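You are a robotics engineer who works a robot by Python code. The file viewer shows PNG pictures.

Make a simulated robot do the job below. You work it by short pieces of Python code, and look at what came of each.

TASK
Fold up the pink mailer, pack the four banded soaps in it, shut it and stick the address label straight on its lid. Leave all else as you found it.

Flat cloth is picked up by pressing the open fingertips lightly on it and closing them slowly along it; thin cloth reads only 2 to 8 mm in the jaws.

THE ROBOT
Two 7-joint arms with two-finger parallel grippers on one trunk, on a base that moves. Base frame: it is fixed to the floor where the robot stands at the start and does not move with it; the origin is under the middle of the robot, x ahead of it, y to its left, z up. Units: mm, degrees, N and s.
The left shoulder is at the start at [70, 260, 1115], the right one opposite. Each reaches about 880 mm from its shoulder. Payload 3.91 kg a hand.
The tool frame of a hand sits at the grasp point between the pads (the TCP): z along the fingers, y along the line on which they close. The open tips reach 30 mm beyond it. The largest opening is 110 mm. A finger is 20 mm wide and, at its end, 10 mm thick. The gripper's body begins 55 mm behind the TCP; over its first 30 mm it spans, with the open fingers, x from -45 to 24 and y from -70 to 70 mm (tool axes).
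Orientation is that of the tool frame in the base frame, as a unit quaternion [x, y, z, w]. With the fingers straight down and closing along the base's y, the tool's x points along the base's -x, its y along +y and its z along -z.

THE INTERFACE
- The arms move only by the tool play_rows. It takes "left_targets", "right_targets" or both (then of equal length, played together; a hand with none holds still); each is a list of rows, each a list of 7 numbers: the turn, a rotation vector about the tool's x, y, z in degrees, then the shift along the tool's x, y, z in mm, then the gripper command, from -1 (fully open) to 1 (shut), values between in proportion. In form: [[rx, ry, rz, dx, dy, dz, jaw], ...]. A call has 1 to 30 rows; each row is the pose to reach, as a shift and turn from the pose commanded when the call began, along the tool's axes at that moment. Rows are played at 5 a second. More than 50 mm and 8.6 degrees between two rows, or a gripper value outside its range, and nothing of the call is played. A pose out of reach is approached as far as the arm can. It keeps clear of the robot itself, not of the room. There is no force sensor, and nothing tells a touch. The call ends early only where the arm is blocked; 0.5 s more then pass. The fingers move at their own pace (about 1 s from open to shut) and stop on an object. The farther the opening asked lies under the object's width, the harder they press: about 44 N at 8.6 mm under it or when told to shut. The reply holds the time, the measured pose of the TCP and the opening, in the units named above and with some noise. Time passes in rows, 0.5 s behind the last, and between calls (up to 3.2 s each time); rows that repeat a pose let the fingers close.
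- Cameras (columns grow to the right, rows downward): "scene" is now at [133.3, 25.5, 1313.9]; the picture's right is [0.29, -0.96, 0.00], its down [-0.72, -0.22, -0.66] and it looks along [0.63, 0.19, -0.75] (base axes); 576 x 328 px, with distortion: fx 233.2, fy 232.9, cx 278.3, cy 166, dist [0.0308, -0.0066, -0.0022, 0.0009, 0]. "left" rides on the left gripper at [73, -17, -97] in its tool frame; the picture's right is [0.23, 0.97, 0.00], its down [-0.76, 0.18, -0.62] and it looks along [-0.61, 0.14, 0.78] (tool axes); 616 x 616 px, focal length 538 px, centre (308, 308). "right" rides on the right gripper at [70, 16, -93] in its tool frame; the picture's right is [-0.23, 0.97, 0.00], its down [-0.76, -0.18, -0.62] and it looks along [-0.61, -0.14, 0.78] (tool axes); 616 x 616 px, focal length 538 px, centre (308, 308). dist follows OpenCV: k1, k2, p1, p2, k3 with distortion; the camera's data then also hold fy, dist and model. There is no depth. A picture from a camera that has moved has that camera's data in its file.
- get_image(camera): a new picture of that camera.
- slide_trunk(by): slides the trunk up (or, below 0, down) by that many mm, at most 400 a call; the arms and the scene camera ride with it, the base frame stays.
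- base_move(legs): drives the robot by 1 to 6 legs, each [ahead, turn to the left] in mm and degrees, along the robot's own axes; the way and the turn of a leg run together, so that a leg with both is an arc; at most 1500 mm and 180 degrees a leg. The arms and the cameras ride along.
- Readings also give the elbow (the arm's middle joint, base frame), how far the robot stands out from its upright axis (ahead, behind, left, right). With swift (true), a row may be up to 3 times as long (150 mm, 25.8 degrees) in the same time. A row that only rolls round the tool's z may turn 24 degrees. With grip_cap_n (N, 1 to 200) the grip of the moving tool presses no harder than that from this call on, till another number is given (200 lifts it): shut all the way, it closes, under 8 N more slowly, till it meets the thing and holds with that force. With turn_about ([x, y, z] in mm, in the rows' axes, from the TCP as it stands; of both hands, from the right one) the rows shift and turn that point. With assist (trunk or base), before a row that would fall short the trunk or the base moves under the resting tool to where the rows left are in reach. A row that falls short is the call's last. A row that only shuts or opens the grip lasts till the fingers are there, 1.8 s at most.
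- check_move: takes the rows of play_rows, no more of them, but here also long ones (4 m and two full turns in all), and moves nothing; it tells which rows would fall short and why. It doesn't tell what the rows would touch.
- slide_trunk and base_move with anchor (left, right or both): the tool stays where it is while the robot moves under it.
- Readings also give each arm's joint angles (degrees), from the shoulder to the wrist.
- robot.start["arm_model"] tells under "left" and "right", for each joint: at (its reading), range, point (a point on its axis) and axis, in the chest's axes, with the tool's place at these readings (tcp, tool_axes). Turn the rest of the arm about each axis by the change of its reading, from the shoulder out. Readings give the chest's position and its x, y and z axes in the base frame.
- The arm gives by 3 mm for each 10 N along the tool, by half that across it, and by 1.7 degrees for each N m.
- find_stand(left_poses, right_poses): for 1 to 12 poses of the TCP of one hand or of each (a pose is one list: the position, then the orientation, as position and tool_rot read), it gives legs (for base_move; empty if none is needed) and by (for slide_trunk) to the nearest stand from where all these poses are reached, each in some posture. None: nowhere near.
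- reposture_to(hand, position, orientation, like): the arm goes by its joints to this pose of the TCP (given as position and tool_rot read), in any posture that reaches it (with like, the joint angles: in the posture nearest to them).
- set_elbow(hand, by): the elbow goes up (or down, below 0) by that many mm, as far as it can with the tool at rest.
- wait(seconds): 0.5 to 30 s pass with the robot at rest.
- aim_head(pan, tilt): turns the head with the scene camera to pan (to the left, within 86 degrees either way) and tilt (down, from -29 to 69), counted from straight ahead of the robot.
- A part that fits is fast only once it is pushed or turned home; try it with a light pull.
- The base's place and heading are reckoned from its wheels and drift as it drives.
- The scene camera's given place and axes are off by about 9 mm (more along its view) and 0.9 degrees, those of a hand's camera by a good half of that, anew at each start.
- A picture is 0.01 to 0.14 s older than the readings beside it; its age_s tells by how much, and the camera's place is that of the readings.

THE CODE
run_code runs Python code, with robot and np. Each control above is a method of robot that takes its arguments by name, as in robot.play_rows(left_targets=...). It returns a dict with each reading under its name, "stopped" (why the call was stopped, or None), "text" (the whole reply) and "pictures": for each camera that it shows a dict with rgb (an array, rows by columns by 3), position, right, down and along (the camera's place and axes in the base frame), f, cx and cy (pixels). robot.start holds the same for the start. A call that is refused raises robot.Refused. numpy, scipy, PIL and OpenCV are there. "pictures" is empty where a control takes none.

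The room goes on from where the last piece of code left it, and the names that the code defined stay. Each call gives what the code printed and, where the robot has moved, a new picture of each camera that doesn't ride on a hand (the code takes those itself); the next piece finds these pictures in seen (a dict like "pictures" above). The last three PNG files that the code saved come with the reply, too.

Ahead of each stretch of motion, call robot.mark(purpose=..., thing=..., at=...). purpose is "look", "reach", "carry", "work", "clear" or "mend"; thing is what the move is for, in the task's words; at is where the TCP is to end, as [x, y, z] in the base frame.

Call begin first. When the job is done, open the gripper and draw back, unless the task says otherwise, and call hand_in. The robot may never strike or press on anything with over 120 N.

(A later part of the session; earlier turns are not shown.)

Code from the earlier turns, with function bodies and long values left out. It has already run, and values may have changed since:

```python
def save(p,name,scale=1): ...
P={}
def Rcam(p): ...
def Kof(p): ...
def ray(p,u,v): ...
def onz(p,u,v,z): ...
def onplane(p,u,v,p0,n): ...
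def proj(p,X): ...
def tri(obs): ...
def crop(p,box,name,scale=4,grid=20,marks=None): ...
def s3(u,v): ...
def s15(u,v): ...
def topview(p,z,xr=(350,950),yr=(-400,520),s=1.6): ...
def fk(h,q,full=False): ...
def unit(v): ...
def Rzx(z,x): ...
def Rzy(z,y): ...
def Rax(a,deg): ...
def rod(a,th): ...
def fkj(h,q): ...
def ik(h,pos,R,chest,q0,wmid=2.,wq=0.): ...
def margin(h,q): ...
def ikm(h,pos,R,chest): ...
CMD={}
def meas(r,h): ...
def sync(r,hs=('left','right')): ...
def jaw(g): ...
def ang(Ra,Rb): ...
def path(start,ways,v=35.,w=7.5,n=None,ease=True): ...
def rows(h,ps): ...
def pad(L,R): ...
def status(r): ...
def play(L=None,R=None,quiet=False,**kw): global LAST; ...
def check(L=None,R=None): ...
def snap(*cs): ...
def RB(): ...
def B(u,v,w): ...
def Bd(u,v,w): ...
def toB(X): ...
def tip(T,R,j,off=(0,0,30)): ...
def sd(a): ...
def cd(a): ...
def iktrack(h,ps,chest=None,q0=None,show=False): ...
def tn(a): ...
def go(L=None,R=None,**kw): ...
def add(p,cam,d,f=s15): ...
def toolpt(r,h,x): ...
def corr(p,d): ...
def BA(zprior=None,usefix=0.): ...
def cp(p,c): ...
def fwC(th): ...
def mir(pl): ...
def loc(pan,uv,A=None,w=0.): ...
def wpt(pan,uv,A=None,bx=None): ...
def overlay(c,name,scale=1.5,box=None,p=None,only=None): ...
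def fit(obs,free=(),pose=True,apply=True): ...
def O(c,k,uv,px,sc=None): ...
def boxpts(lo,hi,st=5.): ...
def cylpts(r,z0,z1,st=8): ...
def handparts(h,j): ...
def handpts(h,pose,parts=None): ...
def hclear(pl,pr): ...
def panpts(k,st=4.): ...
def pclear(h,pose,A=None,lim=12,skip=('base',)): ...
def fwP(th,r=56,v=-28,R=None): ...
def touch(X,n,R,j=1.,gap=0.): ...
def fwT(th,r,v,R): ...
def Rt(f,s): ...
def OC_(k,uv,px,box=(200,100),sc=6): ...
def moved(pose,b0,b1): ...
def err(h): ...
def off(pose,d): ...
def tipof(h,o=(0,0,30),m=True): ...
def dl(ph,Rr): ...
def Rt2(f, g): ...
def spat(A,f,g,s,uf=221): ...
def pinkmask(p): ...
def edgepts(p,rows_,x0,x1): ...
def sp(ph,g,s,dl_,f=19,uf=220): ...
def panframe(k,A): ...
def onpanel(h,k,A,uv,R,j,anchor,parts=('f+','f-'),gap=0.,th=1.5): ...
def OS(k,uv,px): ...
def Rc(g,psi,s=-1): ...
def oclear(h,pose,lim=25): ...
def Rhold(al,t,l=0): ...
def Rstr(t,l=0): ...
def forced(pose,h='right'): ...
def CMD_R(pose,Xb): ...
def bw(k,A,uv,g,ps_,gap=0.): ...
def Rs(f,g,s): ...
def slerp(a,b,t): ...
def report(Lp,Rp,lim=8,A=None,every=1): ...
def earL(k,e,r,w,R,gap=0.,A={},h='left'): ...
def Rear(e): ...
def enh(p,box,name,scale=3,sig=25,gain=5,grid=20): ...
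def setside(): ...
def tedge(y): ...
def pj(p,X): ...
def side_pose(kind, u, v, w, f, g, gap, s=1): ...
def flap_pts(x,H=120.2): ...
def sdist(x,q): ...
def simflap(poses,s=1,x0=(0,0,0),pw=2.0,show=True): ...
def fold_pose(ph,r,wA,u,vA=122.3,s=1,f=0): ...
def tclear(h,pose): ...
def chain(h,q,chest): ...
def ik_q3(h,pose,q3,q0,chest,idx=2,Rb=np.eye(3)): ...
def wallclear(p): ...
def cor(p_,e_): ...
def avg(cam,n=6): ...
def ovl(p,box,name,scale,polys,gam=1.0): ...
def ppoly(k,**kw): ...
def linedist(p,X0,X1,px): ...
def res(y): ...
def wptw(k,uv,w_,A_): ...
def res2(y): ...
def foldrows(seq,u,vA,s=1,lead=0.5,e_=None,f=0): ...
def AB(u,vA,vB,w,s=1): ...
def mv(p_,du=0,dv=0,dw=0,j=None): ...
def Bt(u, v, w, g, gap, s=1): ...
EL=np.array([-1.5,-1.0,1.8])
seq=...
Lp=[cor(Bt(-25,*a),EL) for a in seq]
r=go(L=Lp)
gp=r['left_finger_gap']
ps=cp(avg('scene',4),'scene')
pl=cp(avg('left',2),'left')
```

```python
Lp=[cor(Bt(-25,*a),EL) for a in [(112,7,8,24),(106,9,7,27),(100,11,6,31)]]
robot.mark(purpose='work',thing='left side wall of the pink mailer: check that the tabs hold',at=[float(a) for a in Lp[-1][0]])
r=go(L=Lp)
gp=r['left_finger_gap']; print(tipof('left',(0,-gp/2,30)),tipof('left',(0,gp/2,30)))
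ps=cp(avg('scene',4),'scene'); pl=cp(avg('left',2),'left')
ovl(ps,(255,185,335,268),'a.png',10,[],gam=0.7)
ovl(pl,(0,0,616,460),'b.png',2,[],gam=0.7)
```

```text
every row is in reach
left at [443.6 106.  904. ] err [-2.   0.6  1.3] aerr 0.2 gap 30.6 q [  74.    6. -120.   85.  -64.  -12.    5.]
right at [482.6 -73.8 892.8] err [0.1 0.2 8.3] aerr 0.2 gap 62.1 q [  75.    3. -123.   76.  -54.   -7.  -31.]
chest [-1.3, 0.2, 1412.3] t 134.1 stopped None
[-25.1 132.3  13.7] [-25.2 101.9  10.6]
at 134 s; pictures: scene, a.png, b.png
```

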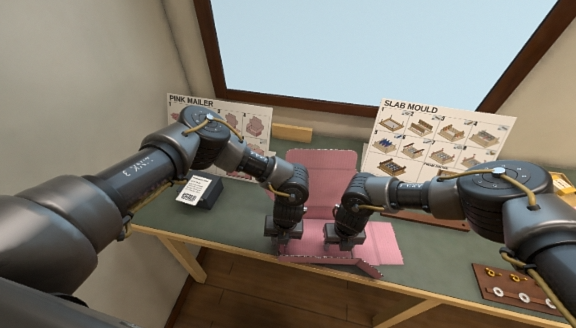

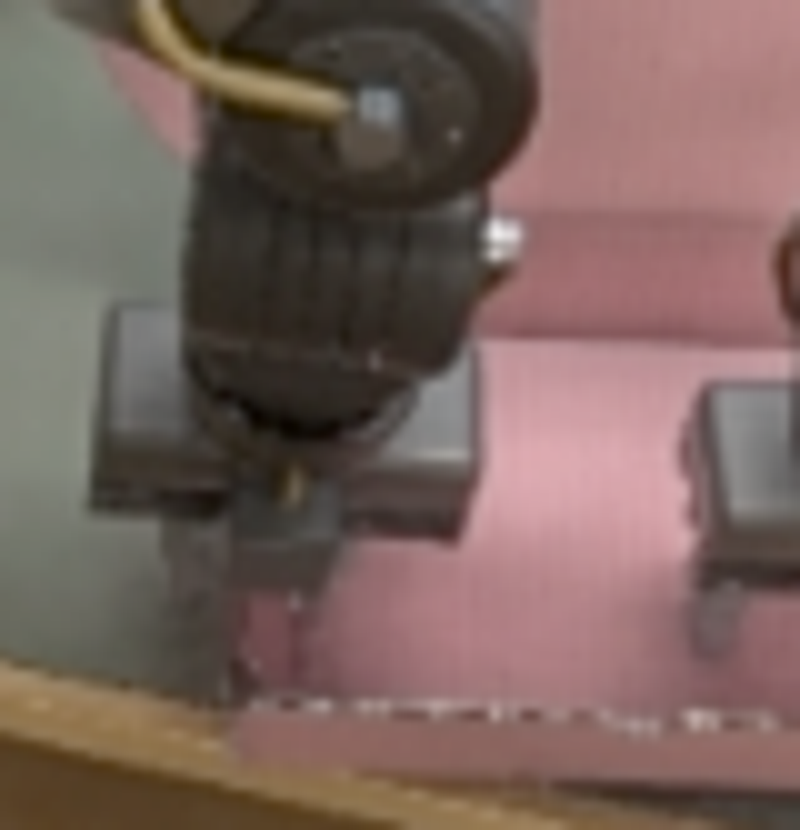

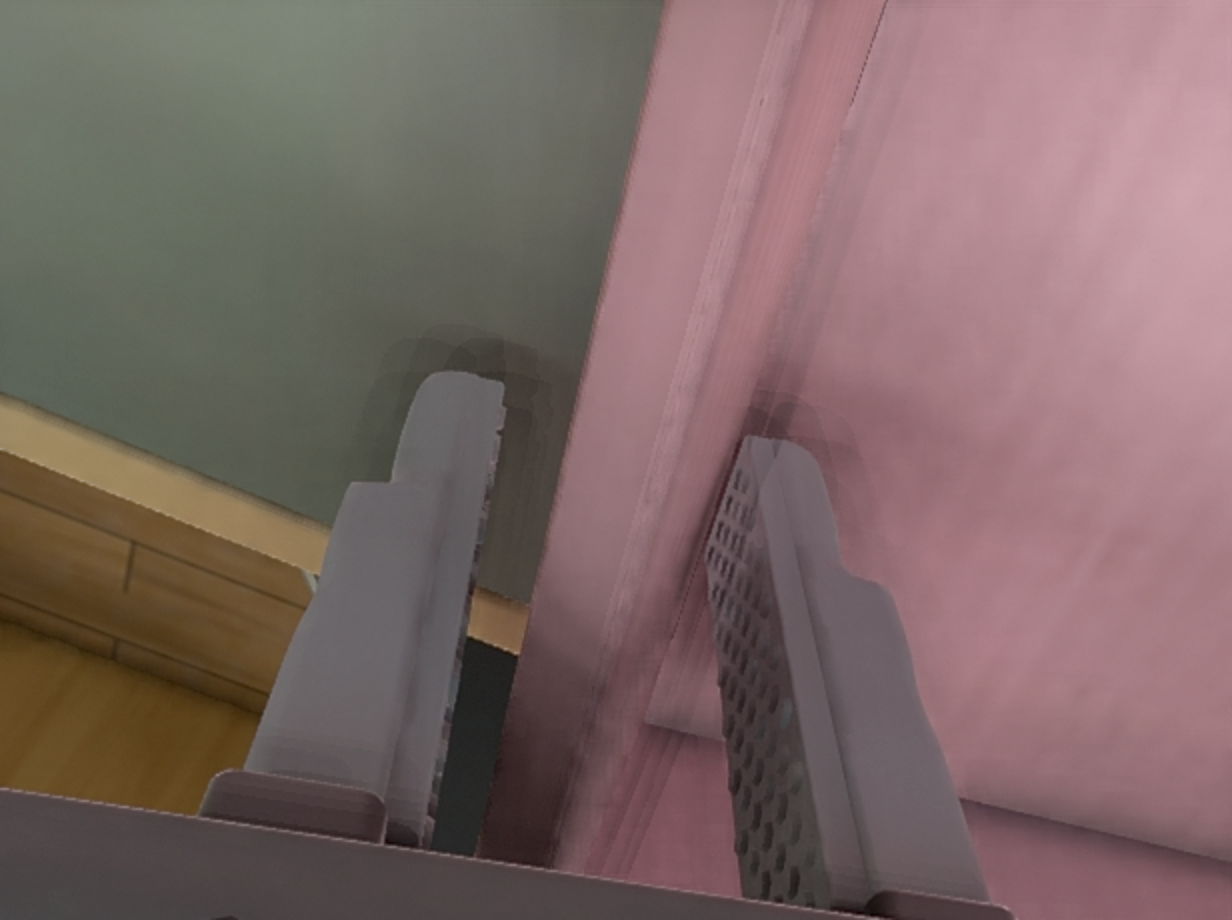

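```python
pl=cp(avg('left',8),'left')
enh(P['left'],(290,0,490,200),'a.png',6,sig=12,gain=9)
enh(P['left'],(230,250,410,450),'b.png',6,sig=12,gain=9)
```

```text
at 134 s; pictures: a.png, b.png
```

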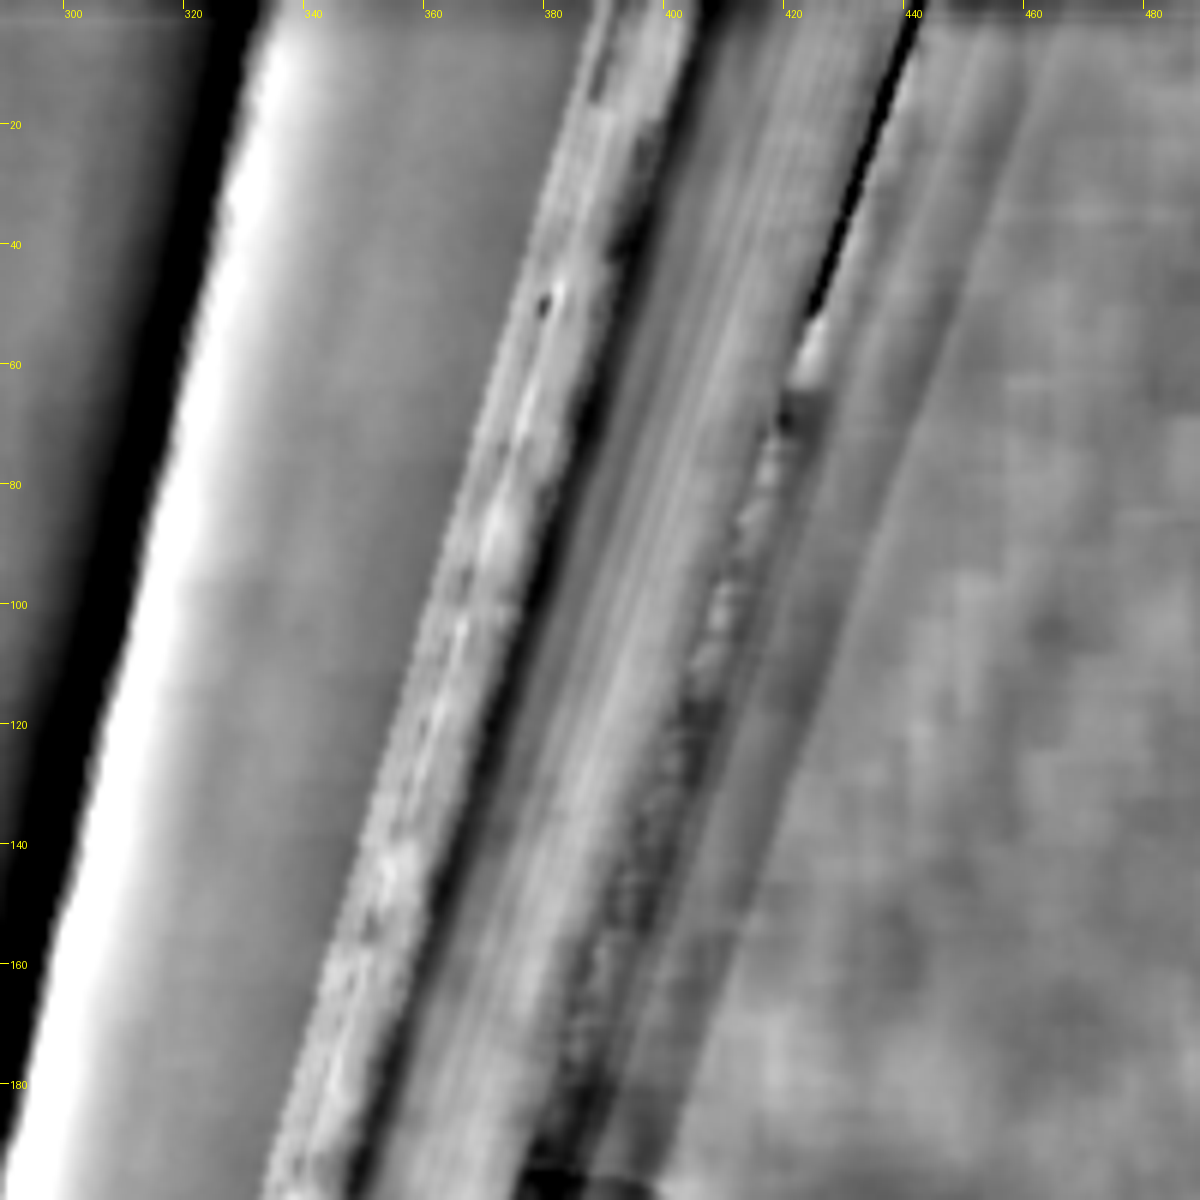

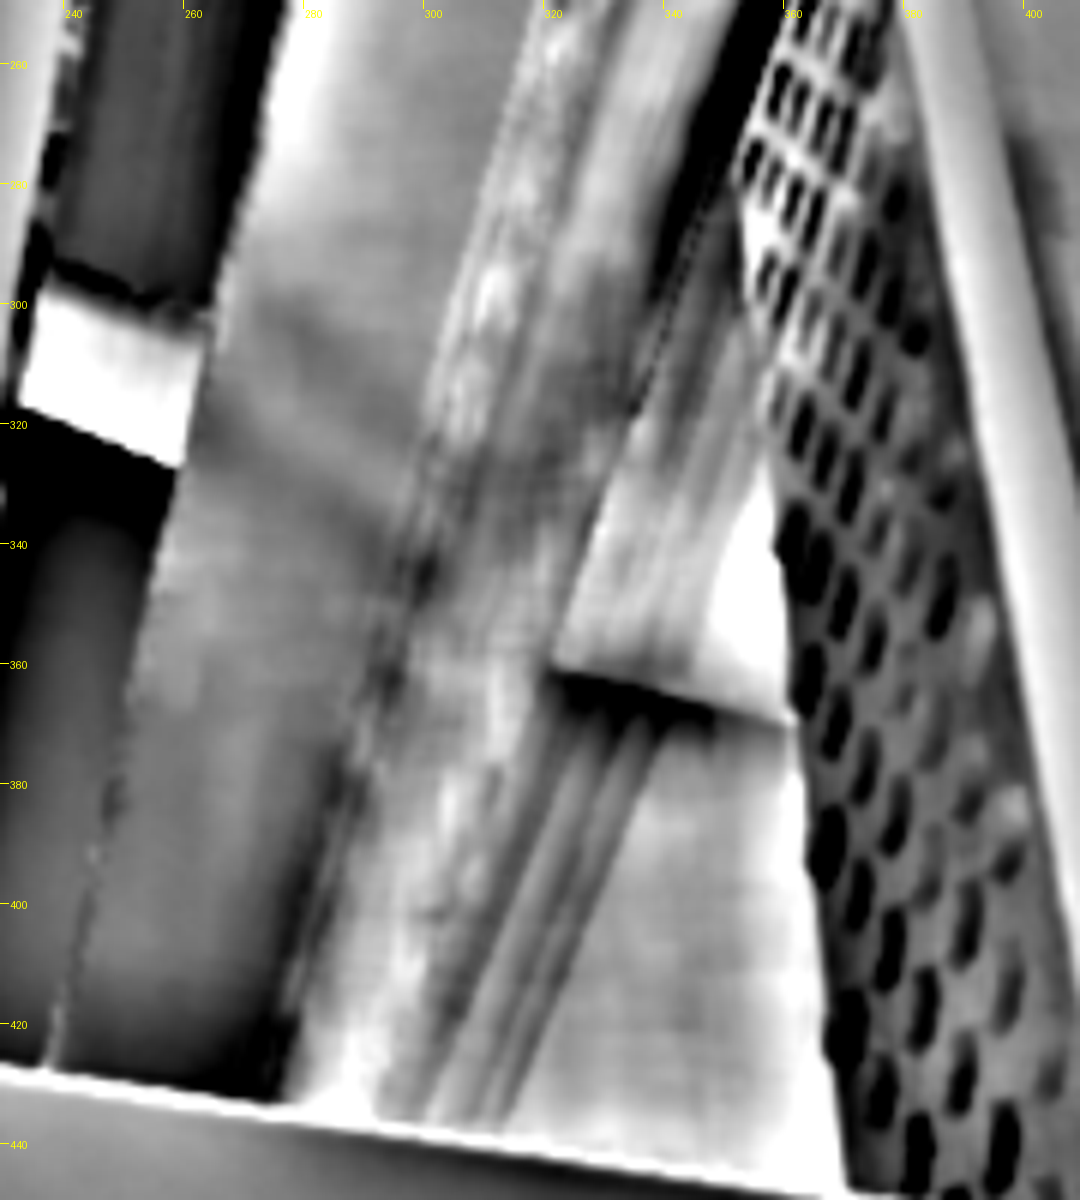

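```python
def Bt(u,v,w,g,gap,f=0,s=1):
    return tip(B(u,s*v,w),Rs(f,g,-s),jaw(gap),off=(0,s*gap/2,30))
def heel(p_): return toB(p_[0]+p_[1]@np.array([-45,0,-55]))
ways=[Bt(-12,102,14,6,27,8),Bt(6,103,19,6,23.5,18),Bt(20,106,21,6,20,26),Bt(21,111,21,6,20,27),Bt(21,116.5,21,6,20,27)]
for w_ in ways: print(heel(w_),pclear('left',w_,lim=25,skip=('base','oL','tL','iL','eFL','eBL')),hclear(w_,CMD['right']))
EL=np.array([-1.5,0,1.5])
Lp=path(CMD['left'],[cor(w_,EL) for w_ in ways[:3]],v=18,w=6)+[cor(w_,EL) for w_ in ways[3:]]
print(len(Lp),[round((1-p_[2])*55,1) for p_ in Lp]); check(L=Lp)
```

```text
[-68.5 106.5  92.8] {'body/front': 23.8} (34.3, 'body', 'body')
[-63.3 105.8  86.7] {} (34.0, 'body', 'body')
[-58.  107.1  78.2] {} (34.8, 'body', 'body')
[-57.9 112.1  76.8] {} (39.7, 'body', 'body')
[-57.9 117.6  76.8] {} (45.2, 'body', 'body')
8 [30.1, 27.5, 25.2, 23.1, 20.8, 20.0, 20.0, 20.0]
every row is in reach
at 134 s; pictures: scene
```

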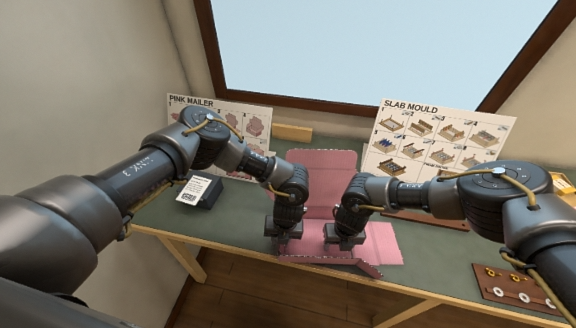

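```python
ways=[Bt(-12,102,14,6,27,8),Bt(6,103,19,6,27,18),Bt(20,106,21,6,27,26),Bt(21,111,21,6,27,27),Bt(21,116.5,21,6,27,27),Bt(21,116.5,17,6,27,27),Bt(21,116.5,13,6,27,27),Bt(21,116.5,9,6,27,27),Bt(21,116.5,7,6,27,27),Bt(21,116.5,7,6,27,27)]
Lp=path(CMD['left'],[cor(w_,EL) for w_ in ways[:3]],v=18,w=6)+[cor(w_,EL) for w_ in ways[3:]]
Lp=[(p_[0],p_[1],jaw(27)) for p_ in Lp]
robot.mark(purpose='work',thing='left side wall of the pink mailer: press the inner wall out and its top down',at=[float(a) for a in Lp[-1][0]])
r=go(L=Lp)
gp=r['left_finger_gap']; print(tipof('left',(0,gp/2,30)),'heel',tipof('left',(-45,0,-55)))
ps=cp(avg('scene',4),'scene'); pl=cp(avg('left',2),'left')
ovl(ps,(255,185,335,268),'a.png',10,[],gam=0.7)
ovl(pl,(0,0,616,460),'b.png',2,[],gam=0.7)
```

```text
every row is in reach
left at [470.9 122.2 903.9] err [-2.  -4.1  8.6] aerr 1.2 gap 27.4 q [  73.    3. -126.   91.  -67.  -42.   21.]
right at [482.5 -73.8 892.8] err [0.  0.2 8.3] aerr 0.3 gap 62.1 q [  75.    3. -123.   76.  -53.   -7.  -31.]
chest [-3.2, 0.1, 1413.2] t 136.8 stopped None
[ 19.1 112.   14. ] heel [-59.3 117.9  71.1]
at 137 s; pictures: scene, a.png, b.png
```

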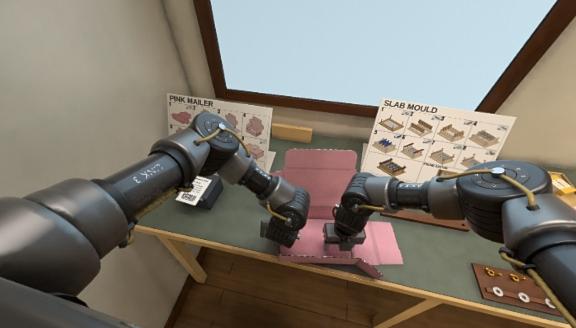

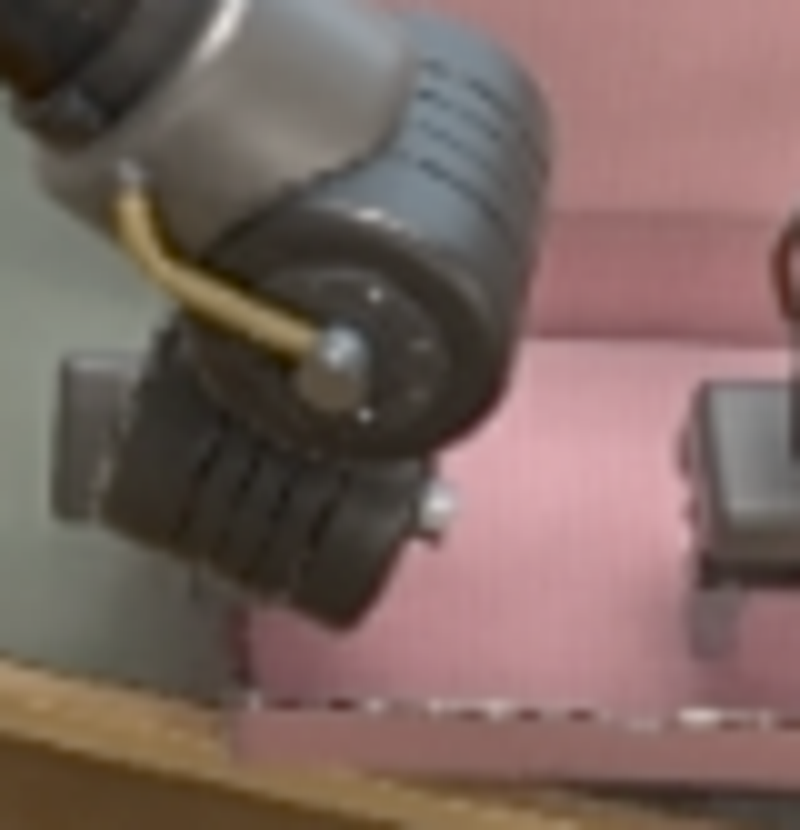

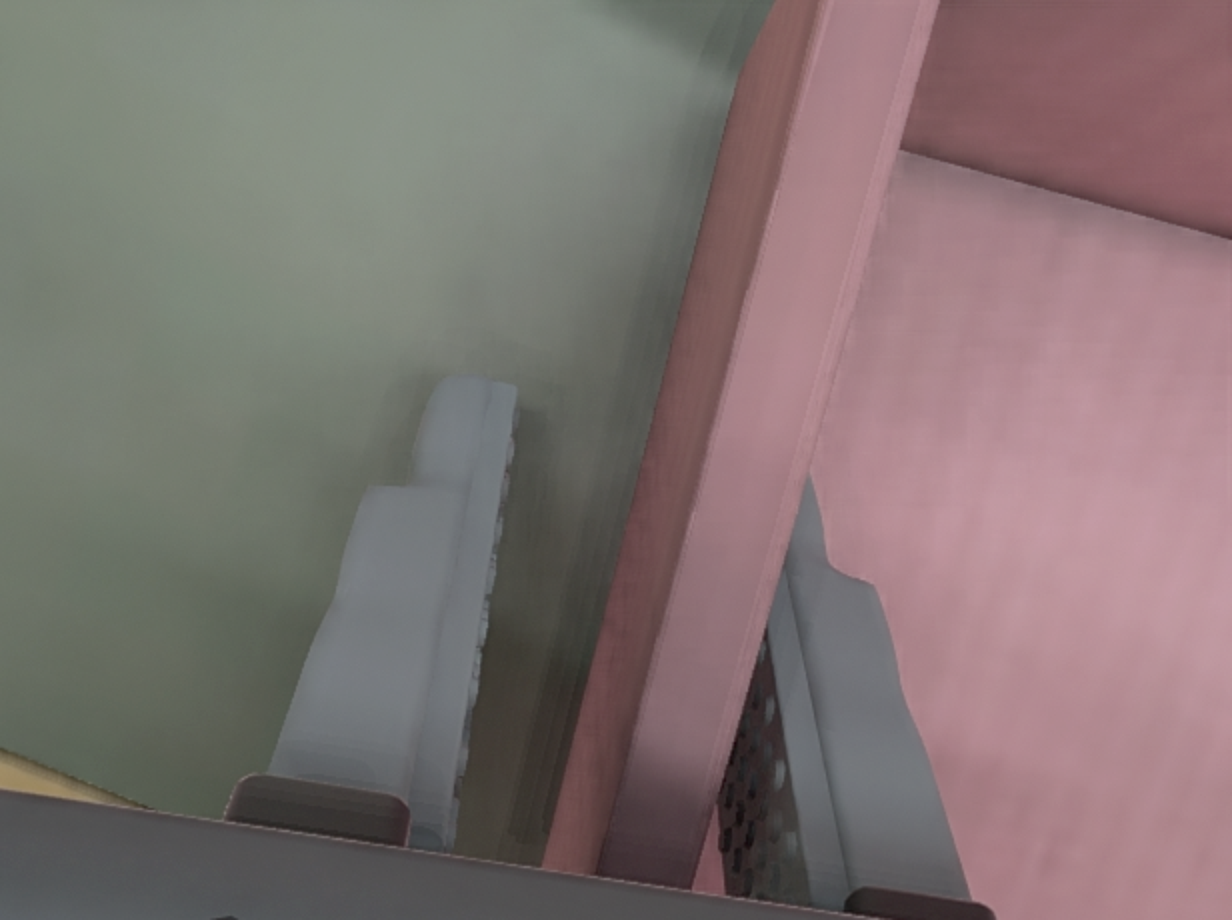

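```python
c0=CMD['left']
Lp=[mv(c0,dv=0.5,dw=-3),mv(c0,dv=1,dw=-5),mv(c0,dv=1,dw=-5)]
robot.mark(purpose='work',thing='left side wall of the pink mailer: press the inner wall out and its top down',at=[float(a) for a in Lp[-1][0]])
r=go(L=Lp)
gp=r['left_finger_gap']; print(tipof('left',(0,gp/2,30)),'heel',tipof('left',(-45,0,-55)))
pl=cp(avg('left',2),'left')
ovl(pl,(0,0,616,460),'b.png',2,[],gam=0.7)
```

```text
every row is in reach
left at [470.6 123.4 901. ] err [-2.  -3.9 10.7] aerr 1.9 gap 27.4 q [  73.    3. -126.   91.  -66.  -41.   20.]
right at [482.4 -73.8 892.8] err [-0.1  0.2  8.3] aerr 0.4 gap 62.1 q [  75.    3. -123.   76.  -53.   -7.  -31.]
chest [-4.1, -2.1, 1412.4] t 137.6 stopped None
[ 18.8 113.1  11. ] heel [-58.9 119.2  69. ]
at 138 s; pictures: scene, b.png
```

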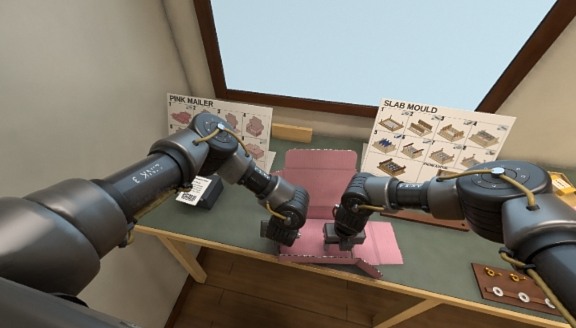

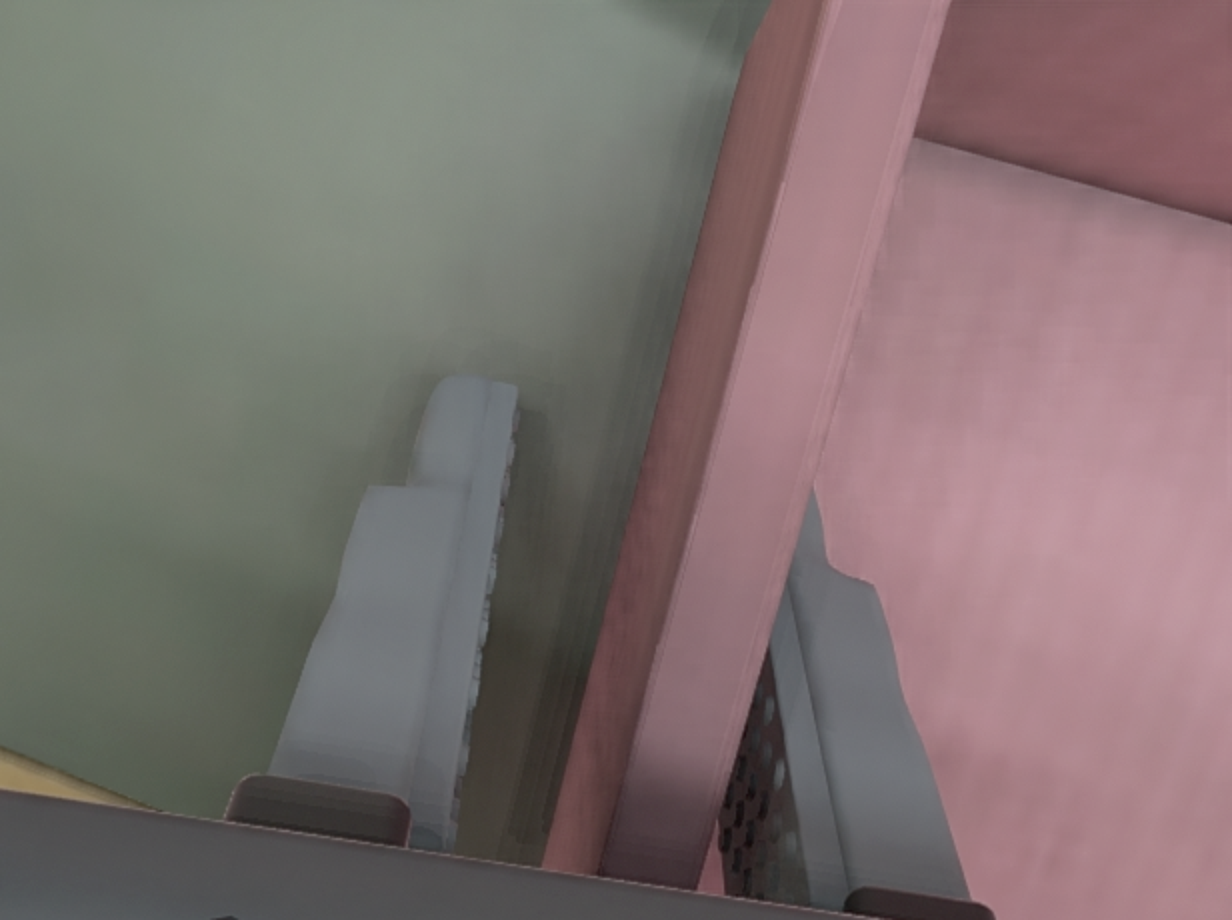

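```python
c0=CMD['left']
Lp=[mv(c0,dv=0.5,dw=-3),mv(c0,dv=0.5,dw=-3)]
robot.mark(purpose='work',thing='left side wall of the pink mailer: press the inner wall out and its top down',at=[float(a) for a in Lp[-1][0]])
r=go(L=Lp)
gp=r['left_finger_gap']; print(tipof('left',(0,gp/2,30)),'heel',tipof('left',(-45,0,-55)))
print(r['text'][-200:])
```

```text
every row is in reach
left at [470.3 122.5 899.2] err [-2.2 -5.2 11.9] aerr 2.2 gap 27.4 q [  73.    4. -126.   91.  -66.  -40.   19.]
right at [482.4 -73.8 892.8] err [-0.1  0.2  8.3] aerr 0.5 gap 62.1 q [  75.    3. -123.   76.  -53.   -7.  -31.]
chest [-4.8, -1.8, 1413.8] t 138.4 stopped None
[ 18.1 112.3   9.1] heel [-59.1 118.3  67.8]
.6, 0.0]
stands out: [582.0, 284.0, 332.0, 334.0]
chest position: [-4.8, -1.8, 1413.8]
chest axes: [[1.0, -0.0001, 0.0036], [0.0001, 1.0, 0.0009], [-0.0036, -0.0009, 1.0]]
head pan, tilt: [17.0, 48.5]
at 139 s; pictures: scene
```

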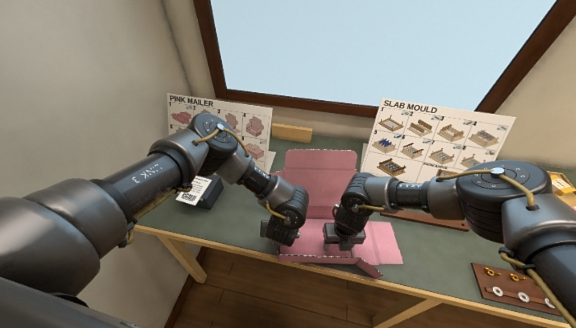

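```python
c0=CMD['left']
w1=mv(c0,dv=-4,j=jaw(36)); w2=mv(c0,dv=-6,dw=6,j=jaw(46))
w3=cor(AB(-5,129,73,22),EL)
w3=(w3[0],Rs(6,3,-1),w3[2])
Lp=[w1,w2]+path(w2,[mv(w2,dw=12,du=-4,j=jaw(50)),w3],v=18,w=6)
print([np.round(heel(p_)) for p_ in Lp],hclear(w3,CMD['right']))
robot.mark(purpose='work',thing='left side wall of the pink mailer: check that the tabs hold',at=[float(a) for a in Lp[-1][0]])
r=go(L=Lp)
gp=r['left_finger_gap']; print(tipof('left',(0,-gp/2,30)),tipof('left',(0,gp/2,30)))
ps=cp(avg('scene',4),'scene'); pl=cp(avg('left',2),'left')
ovl(ps,(255,185,335,268),'a.png',10,[],gam=0.7)
ovl(pl,(0,0,616,460),'b.png',2,[],gam=0.7)
```

```text
[array([-57., 118.,  54.]), array([-57., 116.,  60.]), array([-59., 116.,  66.]), array([-60., 115.,  77.]), array([-59., 112.,  86.]), array([-57., 107.,  93.]), array([-55., 100.,  99.]), array([-54.,  98., 100.])] (26.7, 'body', 'body')
every row is in reach
left at [466.   98.3 914. ] err [-1.8 -0.1  1.5] aerr 0.2 gap 55.7 q [  75.    7. -120.   87.  -62.  -19.    6.]
right at [482.5 -73.7 892.8] err [0.  0.3 8.3] aerr 0.3 gap 62.1 q [  75.    3. -123.   76.  -53.   -7.  -31.]
chest [-3.0, 0.9, 1413.8] t 141.4 stopped None
[ -2.2 130.3  23.6] [-2.  74.7 20.8]
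at 141 s; pictures: scene, a.png, b.png
```

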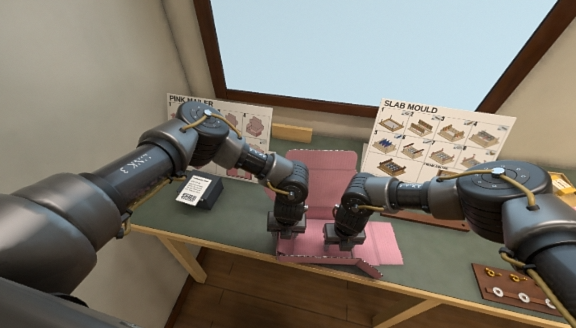

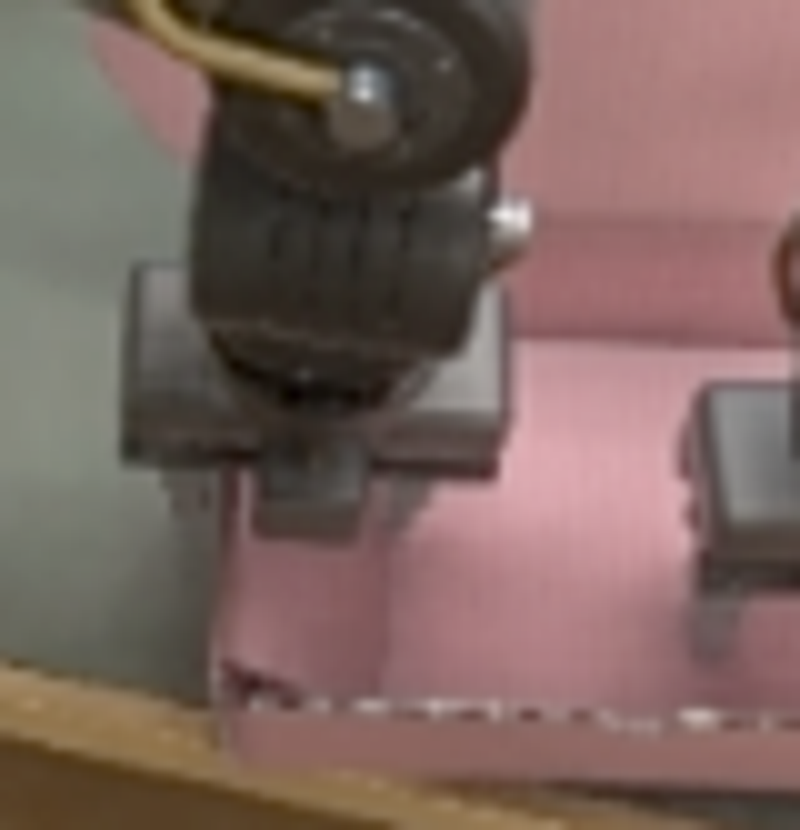

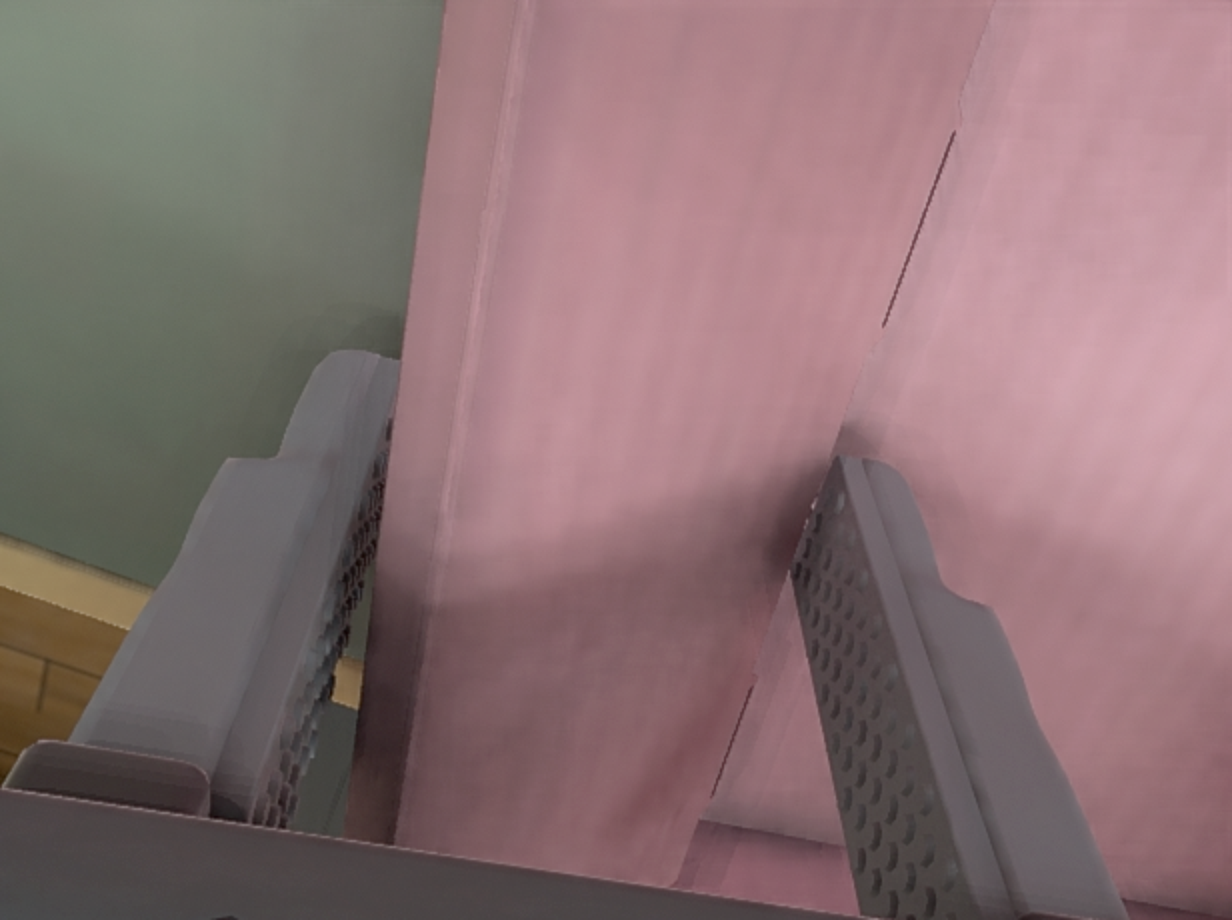

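```python
pl=cp(avg('left',10),'left')
enh(P['left'],(400,20,520,220),'a.png',6,sig=8,gain=14)
crop(P['left'],(400,20,520,220),'b.png',6,20)
enh(P['left'],(320,280,420,450),'c.png',7,sig=8,gain=14)
```

```text
at 141 s; pictures: a.png, b.png, c.png
```

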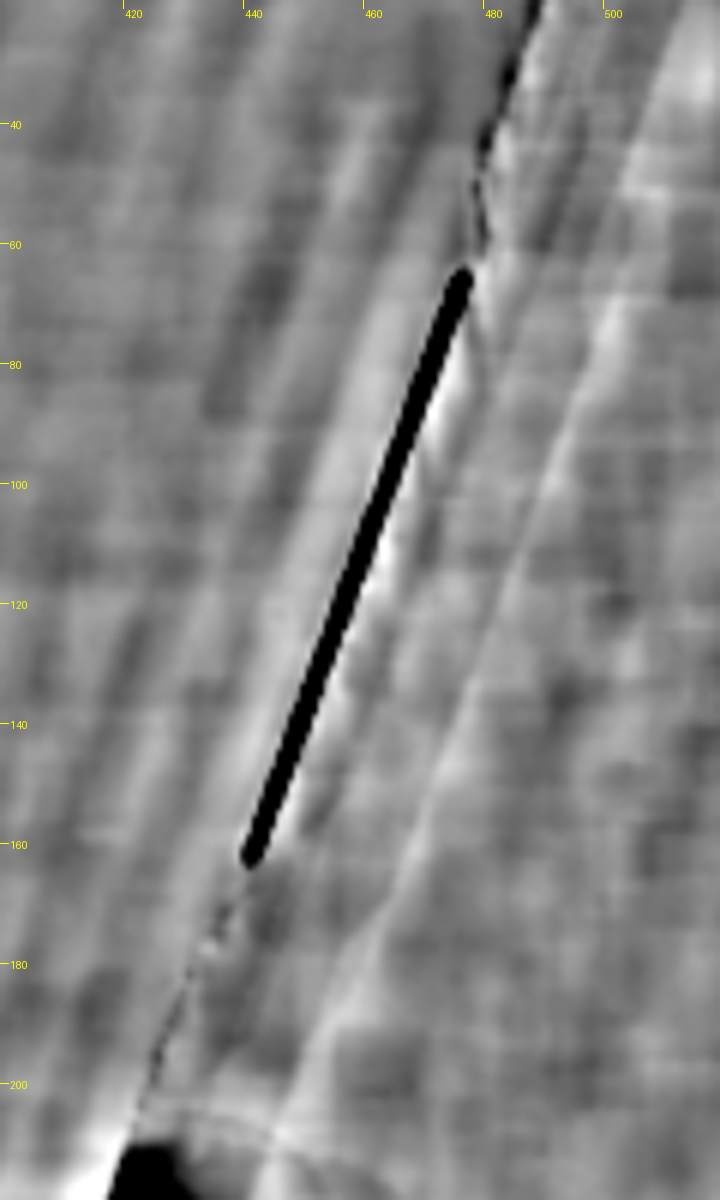

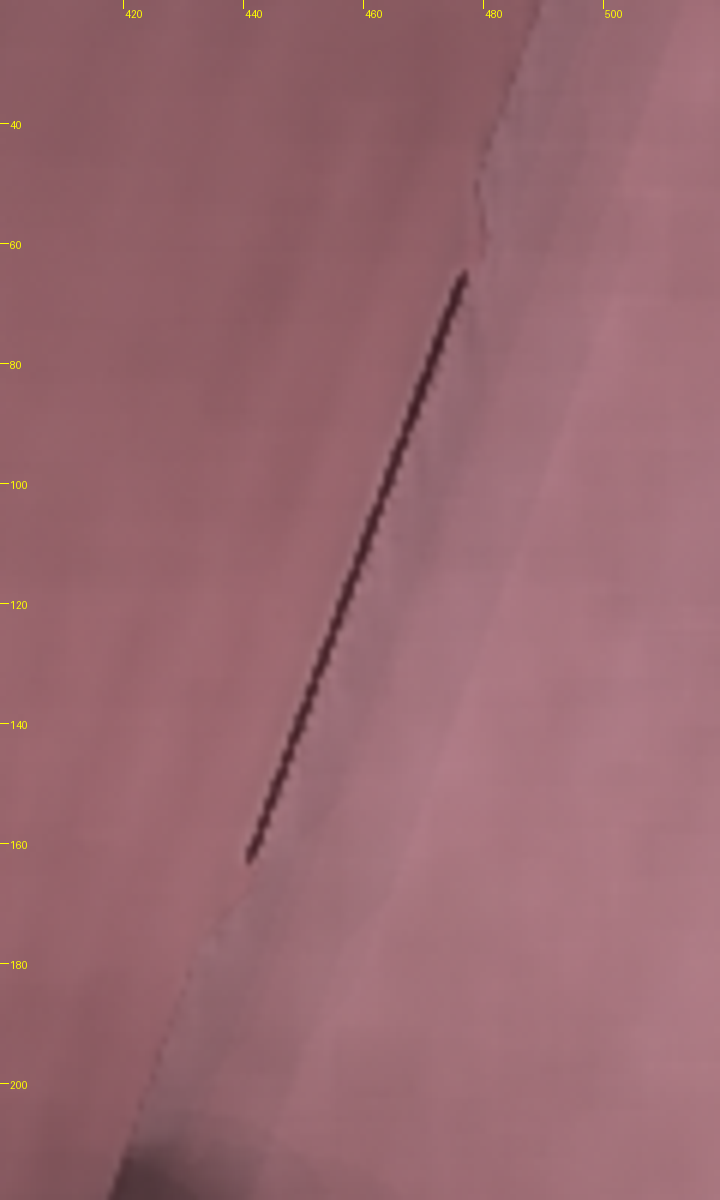

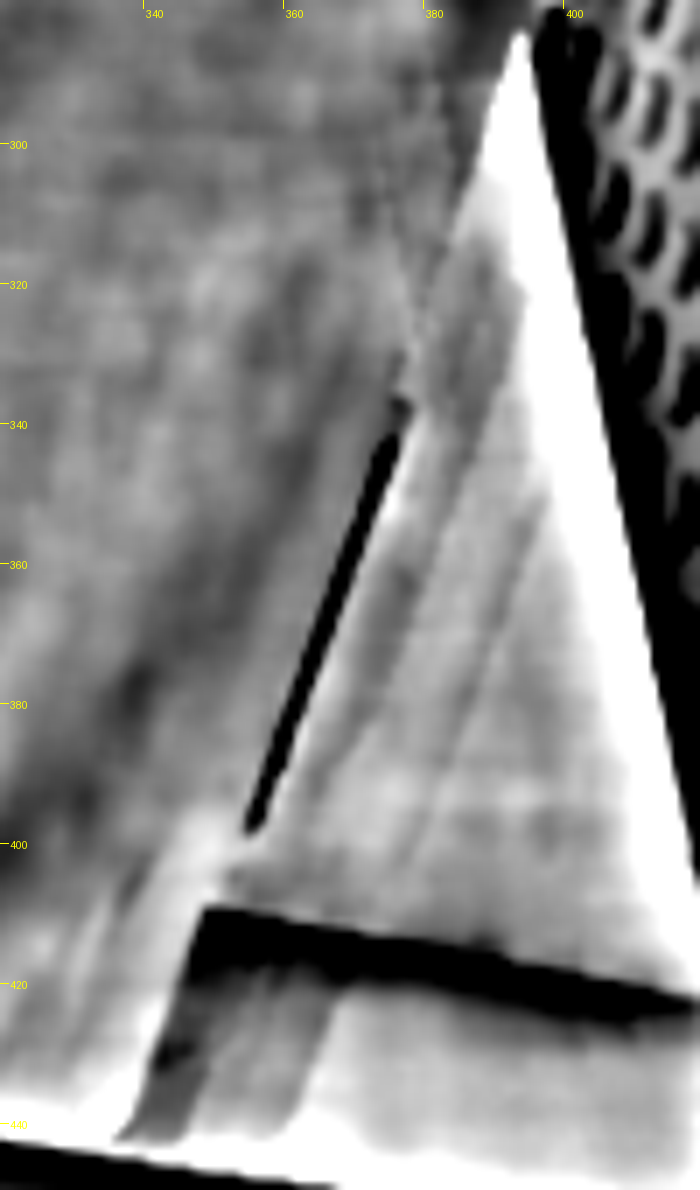

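```python
def campose(h,pose):
    c_={'left':np.array([73,-17,-97.]),'right':np.array([70,16,-93.])}[h]
    ax={'left':([.23,.97,0],[-.76,.18,-.62],[-.61,.14,.78]),'right':([-.23,.97,0],[-.76,-.18,-.62],[-.61,-.14,.78])}[h]
    return pose[0]+pose[1]@c_,[pose[1]@np.array(a) for a in ax]
def view(h,pose,X_):
    c_,(a,b,d)=campose(h,pose); q=X_-c_; return np.round([308+538*(q@a)/(q@d),308+538*(q@b)/(q@d),q@d])
Lfin=AB(0,121,112,12)
for f_,g_,T_ in [(22,42,(0,25,40)),(25,45,(10,30,40)),(28,45,(15,35,42)),(20,38,(0,20,35))]:
    pr_=tip(B(*T_),Rs(f_,g_,-1),jaw(70))
    print(f_,g_,T_,[view('right',pr_,B(u,112,w)).tolist() for u,w in[(-40,0),(40,0),(0,70)]],hclear(Lfin,pr_),pclear('right',pr_,lim=22,skip=()),toB(campose('right',pr_)[0]))
    print('    fingers',[view('right',pr_,pr_[0]+pr_[1]@np.array([0,y,30])).tolist() for y in(-35,35)])
```

```text
22 42 (0, 25, 40) [[227.0, 267.0, 238.0], [221.0, 70.0, 207.0], [53.0, 194.0, 175.0]] (4.5, 'body', 'f-') {'f+/base': 8.4} [ 34.7 -69.2 141. ]
    fingers [[185.0, 257.0, 146.0], [445.0, 203.0, 136.0]]
25 45 (10, 30, 40) [[238.0, 292.0, 239.0], [245.0, 100.0, 210.0], [72.0, 215.0, 178.0]] (2.7, 'body', 'f-') {'f+/base': 7.1} [ 41.5 -68.3 138.2]
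    fingers [[185.0, 257.0, 146.0], [445.0, 203.0, 136.0]]
28 45 (15, 35, 42) [[243.0, 311.0, 238.0], [259.0, 121.0, 212.0], [83.0, 229.0, 177.0]] (1.9, 'body', 'f-') {'f+/base': 9.4} [ 41.3 -63.3 141.7]
    fingers [[185.0, 257.0, 146.0], [445.0, 203.0, 136.0]]
20 38 (0, 20, 35) [[201.0, 271.0, 236.0], [182.0, 72.0, 204.0], [17.0, 208.0, 171.0]] (9.1, 'body', 'f-') {'f+/base': 5.7} [ 36.  -68.3 140.8]
    fingers [[185.0, 257.0, 146.0], [445.0, 203.0, 136.0]]
at 141 s; pictures: none, as the robot has not moved
```

```python
pr_=tip(B(8,18,32),Rs(24,46,-1),1.0)
print([view('right',pr_,B(u,112,w)).tolist() for u,w in[(-55,0),(-25,0),(25,0),(55,0),(0,70)]],hclear(Lfin,pr_),pclear('right',pr_,lim=22,skip=()))
EL=np.array([-1.5,0,1.5])
def ABf(u,vA,vB,w,f,g): return tip(B(u,(vA+vB)/2,w),Rs(f,g,-1),jaw(abs(vA-vB)))
Lw=[ABf(-2,127,81,17.5,4,2),ABf(-1,125,89,14.5,2,1),ABf(0,124,97,13,1,0),ABf(0,123,104,12,0,0),ABf(0,122,110,12,0,0),ABf(0,119,115,12,0,0)]
Lw=[cor(w_,EL) for w_ in Lw]; Lw[-1]=(Lw[-1][0],Lw[-1][1],1.0)
c0=CMD['right']
Rw=[mv(c0,dw=12),tip(B(-20,-45,22),Rs(8,14,-1),jaw(30)),tip(B(-5,-10,30),Rs(17,32,-1),1.0),pr_]
Rq=path(c0,Rw,v=22,w=7)
Lp=Lw+[Lw[-1]]*(1+len(Rq)); Rp=[c0]*(len(Lw)+1)+Rq
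print(len(Lp)); report(Lp,Rp)
check(L=Lp,R=Rp)
```

```text
[[212.0, 311.0, 247.0], [213.0, 248.0, 236.0], [214.0, 128.0, 217.0], [214.0, 46.0, 206.0], [37.0, 203.0, 181.0]] (41.0, 'body', 'body') {'f+/base': 21.4, 'body/base': 21.7, 'body/table': 21.6, 'cam/dR': 21.3}
17
0  {'L': {'f-/eFL': 7.4, 'f-/eBL': 5.5, 'f-/oL': 4.6, 'f-/tL': 5.0}, 'R': {'f+/oR': 7.8}}
1  {'L': {'f-/eFL': 5.9, 'f-/eBL': 3.7, 'f-/oL': 3.5, 'f-/tL': 3.9, 'cam/lid': 5.8, 'cam/dL': 6.4}, 'R': {'f+/oR': 7.8}}
2  {'L': {'f-/eFL': 5.7, 'f-/eBL': 3.1, 'f-/oL': 3.4, 'f-/tL': 3.9, 'cam/lid': 3.4, 'cam/dL': 1.7}, 'R': {'f+/oR': 7.8}}
3  {'L': {'f-/eFL': 4.7, 'f-/eBL': 2.1, 'f-/oL': 2.4, 'f-/tL': 3.4, 'cam/lid': 4.7, 'cam/dL': 1.1}, 'R': {'f+/oR': 7.8}}
4  {'L': {'f+/tL': 2.9, 'f+/iL': 3.3, 'f-/eFL': 3.7, 'f-/eBL': 1.1, 'f-/oL': 1.4, 'f-/tL': 2.7, 'cam/lid': 7.0, 'cam/dL': 0.6}, 'R': {'f+/oR': 7.8}}
5  {'L': {'f+/eFL': 1.3, 'f+/eBL': 3.8, 'f+/oL': 3.6, 'f+/tL': 2.2, 'f+/iL': 0.9, 'f-/eFL': 1.2, 'f-/eBL': 0.3, 'f-/oL': 1.2, 'f-/tL': 2.0, 'f-/iL': 3.7, 'cam/lid': 7.9, 'cam/dL': 0.8}, 'R': {'f+/oR': 7.8}}
6  {'L': {'f+/eFL': 1.3, 'f+/eBL': 3.8, 'f+/oL': 3.6, 'f+/tL': 2.2, 'f+/iL': 0.9, 'f-/eFL': 1.2, 'f-/eBL': 0.3, 'f-/oL': 1.2, 'f-/tL': 2.0, 'f-/iL': 3.7, 'cam/lid': 7.9, 'cam/dL': 0.8}, 'R': {'f+/oR': 7.8}}
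7  {'L': {'f+/eFL': 1.3, 'f+/eBL': 3.8, 'f+/oL': 3.6, 'f+/tL': 2.2, 'f+/iL': 0.9, 'f-/eFL': 1.2, 'f-/eBL': 0.3, 'f-/oL': 1.2, 'f-/tL': 2.0, 'f-/iL': 3.7, 'cam/lid': 7.9, 'cam/dL': 0.8}, 'R': {'f+/oR': 7.8}}
8  {'L': {'f+/eFL': 1.3, 'f+/eBL': 3.8, 'f+/oL': 3.6, 'f+/tL': 2.2, 'f+/iL': 0.9, 'f-/eFL': 1.2, 'f-/eBL': 0.3, 'f-/oL': 1.2, 'f-/tL': 2.0, 'f-/iL': 3.7, 'cam/lid': 7.9, 'cam/dL': 0.8}}
9  {'L': {'f+/eFL': 1.3, 'f+/eBL': 3.8, 'f+/oL': 3.6, 'f+/tL': 2.2, 'f+/iL': 0.9, 'f-/eFL': 1.2, 'f-/eBL': 0.3, 'f-/oL': 1.2, 'f-/tL': 2.0, 'f-/iL': 3.7, 'cam/lid': 7.9, 'cam/dL': 0.8}}
10  {'L': {'f+/eFL': 1.3, 'f+/eBL': 3.8, 'f+/oL': 3.6, 'f+/tL': 2.2, 'f+/iL': 0.9, 'f-/eFL': 1.2, 'f-/eBL': 0.3, 'f-/oL': 1.2, 'f-/tL': 2.0, 'f-/iL': 3.7, 'cam/lid': 7.9, 'cam/dL': 0.8}}
11  {'L': {'f+/eFL': 1.3, 'f+/eBL': 3.8, 'f+/oL': 3.6, 'f+/tL': 2.2, 'f+/iL': 0.9, 'f-/eFL': 1.2, 'f-/eBL': 0.3, 'f-/oL': 1.2, 'f-/tL': 2.0, 'f-/iL': 3.7, 'cam/lid': 7.9, 'cam/dL': 0.8}}
12  {'L': {'f+/eFL': 1.3, 'f+/eBL': 3.8, 'f+/oL': 3.6, 'f+/tL': 2.2, 'f+/iL': 0.9, 'f-/eFL': 1.2, 'f-/eBL': 0.3, 'f-/oL': 1.2, 'f-/tL': 2.0, 'f-/iL': 3.7, 'cam/lid': 7.9, 'cam/dL': 0.8}}
13  {'L': {'f+/eFL': 1.3, 'f+/eBL': 3.8, 'f+/oL': 3.6, 'f+/tL': 2.2, 'f+/iL': 0.9, 'f-/eFL': 1.2, 'f-/eBL': 0.3, 'f-/oL': 1.2, 'f-/tL': 2.0, 'f-/iL': 3.7, 'cam/lid': 7.9, 'cam/dL': 0.8}}
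14  {'L': {'f+/eFL': 1.3, 'f+/eBL': 3.8, 'f+/oL': 3.6, 'f+/tL': 2.2, 'f+/iL': 0.9, 'f-/eFL': 1.2, 'f-/eBL': 0.3, 'f-/oL': 1.2, 'f-/tL': 2.0, 'f-/iL': 3.7, 'cam/lid': 7.9, 'cam/dL': 0.8}}
15  {'L': {'f+/eFL': 1.3, 'f+/eBL': 3.8, 'f+/oL': 3.6, 'f+/tL': 2.2, 'f+/iL': 0.9, 'f-/eFL': 1.2, 'f-/eBL': 0.3, 'f-/oL': 1.2, 'f-/tL': 2.0, 'f-/iL': 3.7, 'cam/lid': 7.9, 'cam/dL': 0.8}}
16  {'L': {'f+/eFL': 1.3, 'f+/eBL': 3.8, 'f+/oL': 3.6, 'f+/tL': 2.2, 'f+/iL': 0.9, 'f-/eFL': 1.2, 'f-/eBL': 0.3, 'f-/oL': 1.2, 'f-/tL': 2.0, 'f-/iL': 3.7, 'cam/lid': 7.9, 'cam/dL': 0.8}}
rows 17 17
every row is in reach
at 141 s; pictures: scene
```

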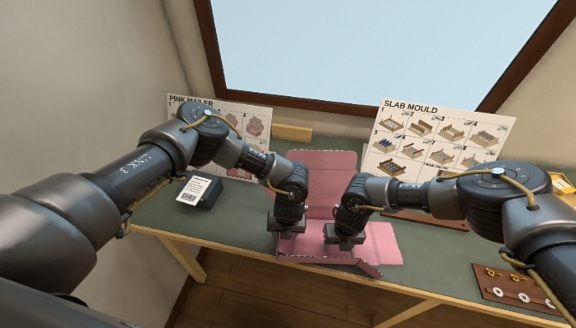

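```python
Lw=[ABf(-3,127,81,17.5,6,2),ABf(-3,125,89,14.5,6,1),ABf(-4,124,97,13,6,0),ABf(-4,123,104,12,6,0),ABf(-4,122,110,12,6,0),ABf(-4,119,114,12,6,0)]
Lw=[cor(w_,EL) for w_ in Lw]; Lw[-1]=(Lw[-1][0],Lw[-1][1],1.0)
print(pclear('left',Lw[-1],lim=25,skip=('base','oL','tL','iL','eFL','eBL')),hclear(Lw[-1],pr_))
robot.mark(purpose='work',thing='left side wall of the pink mailer: pinch it shut',at=[float(a) for a in Lw[-1][0]])
r=go(L=Lw+[Lw[-1]])
robot.mark(purpose='look',thing='tabs and slots of the left side wall',at=[float(a) for a in pr_[0]])
r=go(R=Rq)
pr=cp(avg('right',6),'right')
ovl(pr,(0,0,616,460),'b.png',2,[],gam=0.8)
ovl(pr,(150,20,290,340),'a.png',4,[],gam=0.8)
```

```text
{'cam/lid': 21.6, 'cam/dL': 19.7} (40.7, 'body', 'body')
every row is in reach
left at [460.7 113.5 903.4] err [-1.2  0.6  1.1] aerr 0.1 gap 8.7 q [  74.   10. -120.   90.  -58.  -21.    3.]
right at [482.5 -73.7 892.8] err [0.  0.3 8.3] aerr 0.3 gap 62.1 q [  75.    3. -123.   76.  -53.   -7.  -31.]
chest [-2.8, 1.3, 1413.8] t 143.2 stopped None
every row is in reach
left at [462.2 112.1 904.9] err [ 0.3 -0.8  2.6] aerr 0.1 gap 8.7 q [  74.   10. -120.   90.  -58.  -21.    3.]
right at [494.9  -2.1 912. ] err [-1.6 -0.3 -1. ] aerr 0.3 gap 0.0 q [  62.   21. -114.   80.   -7.    5.  -63.]
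chest [0.2, -0.4, 1413.0] t 146.3 stopped None
at 146 s; pictures: scene, b.png, a.png
```

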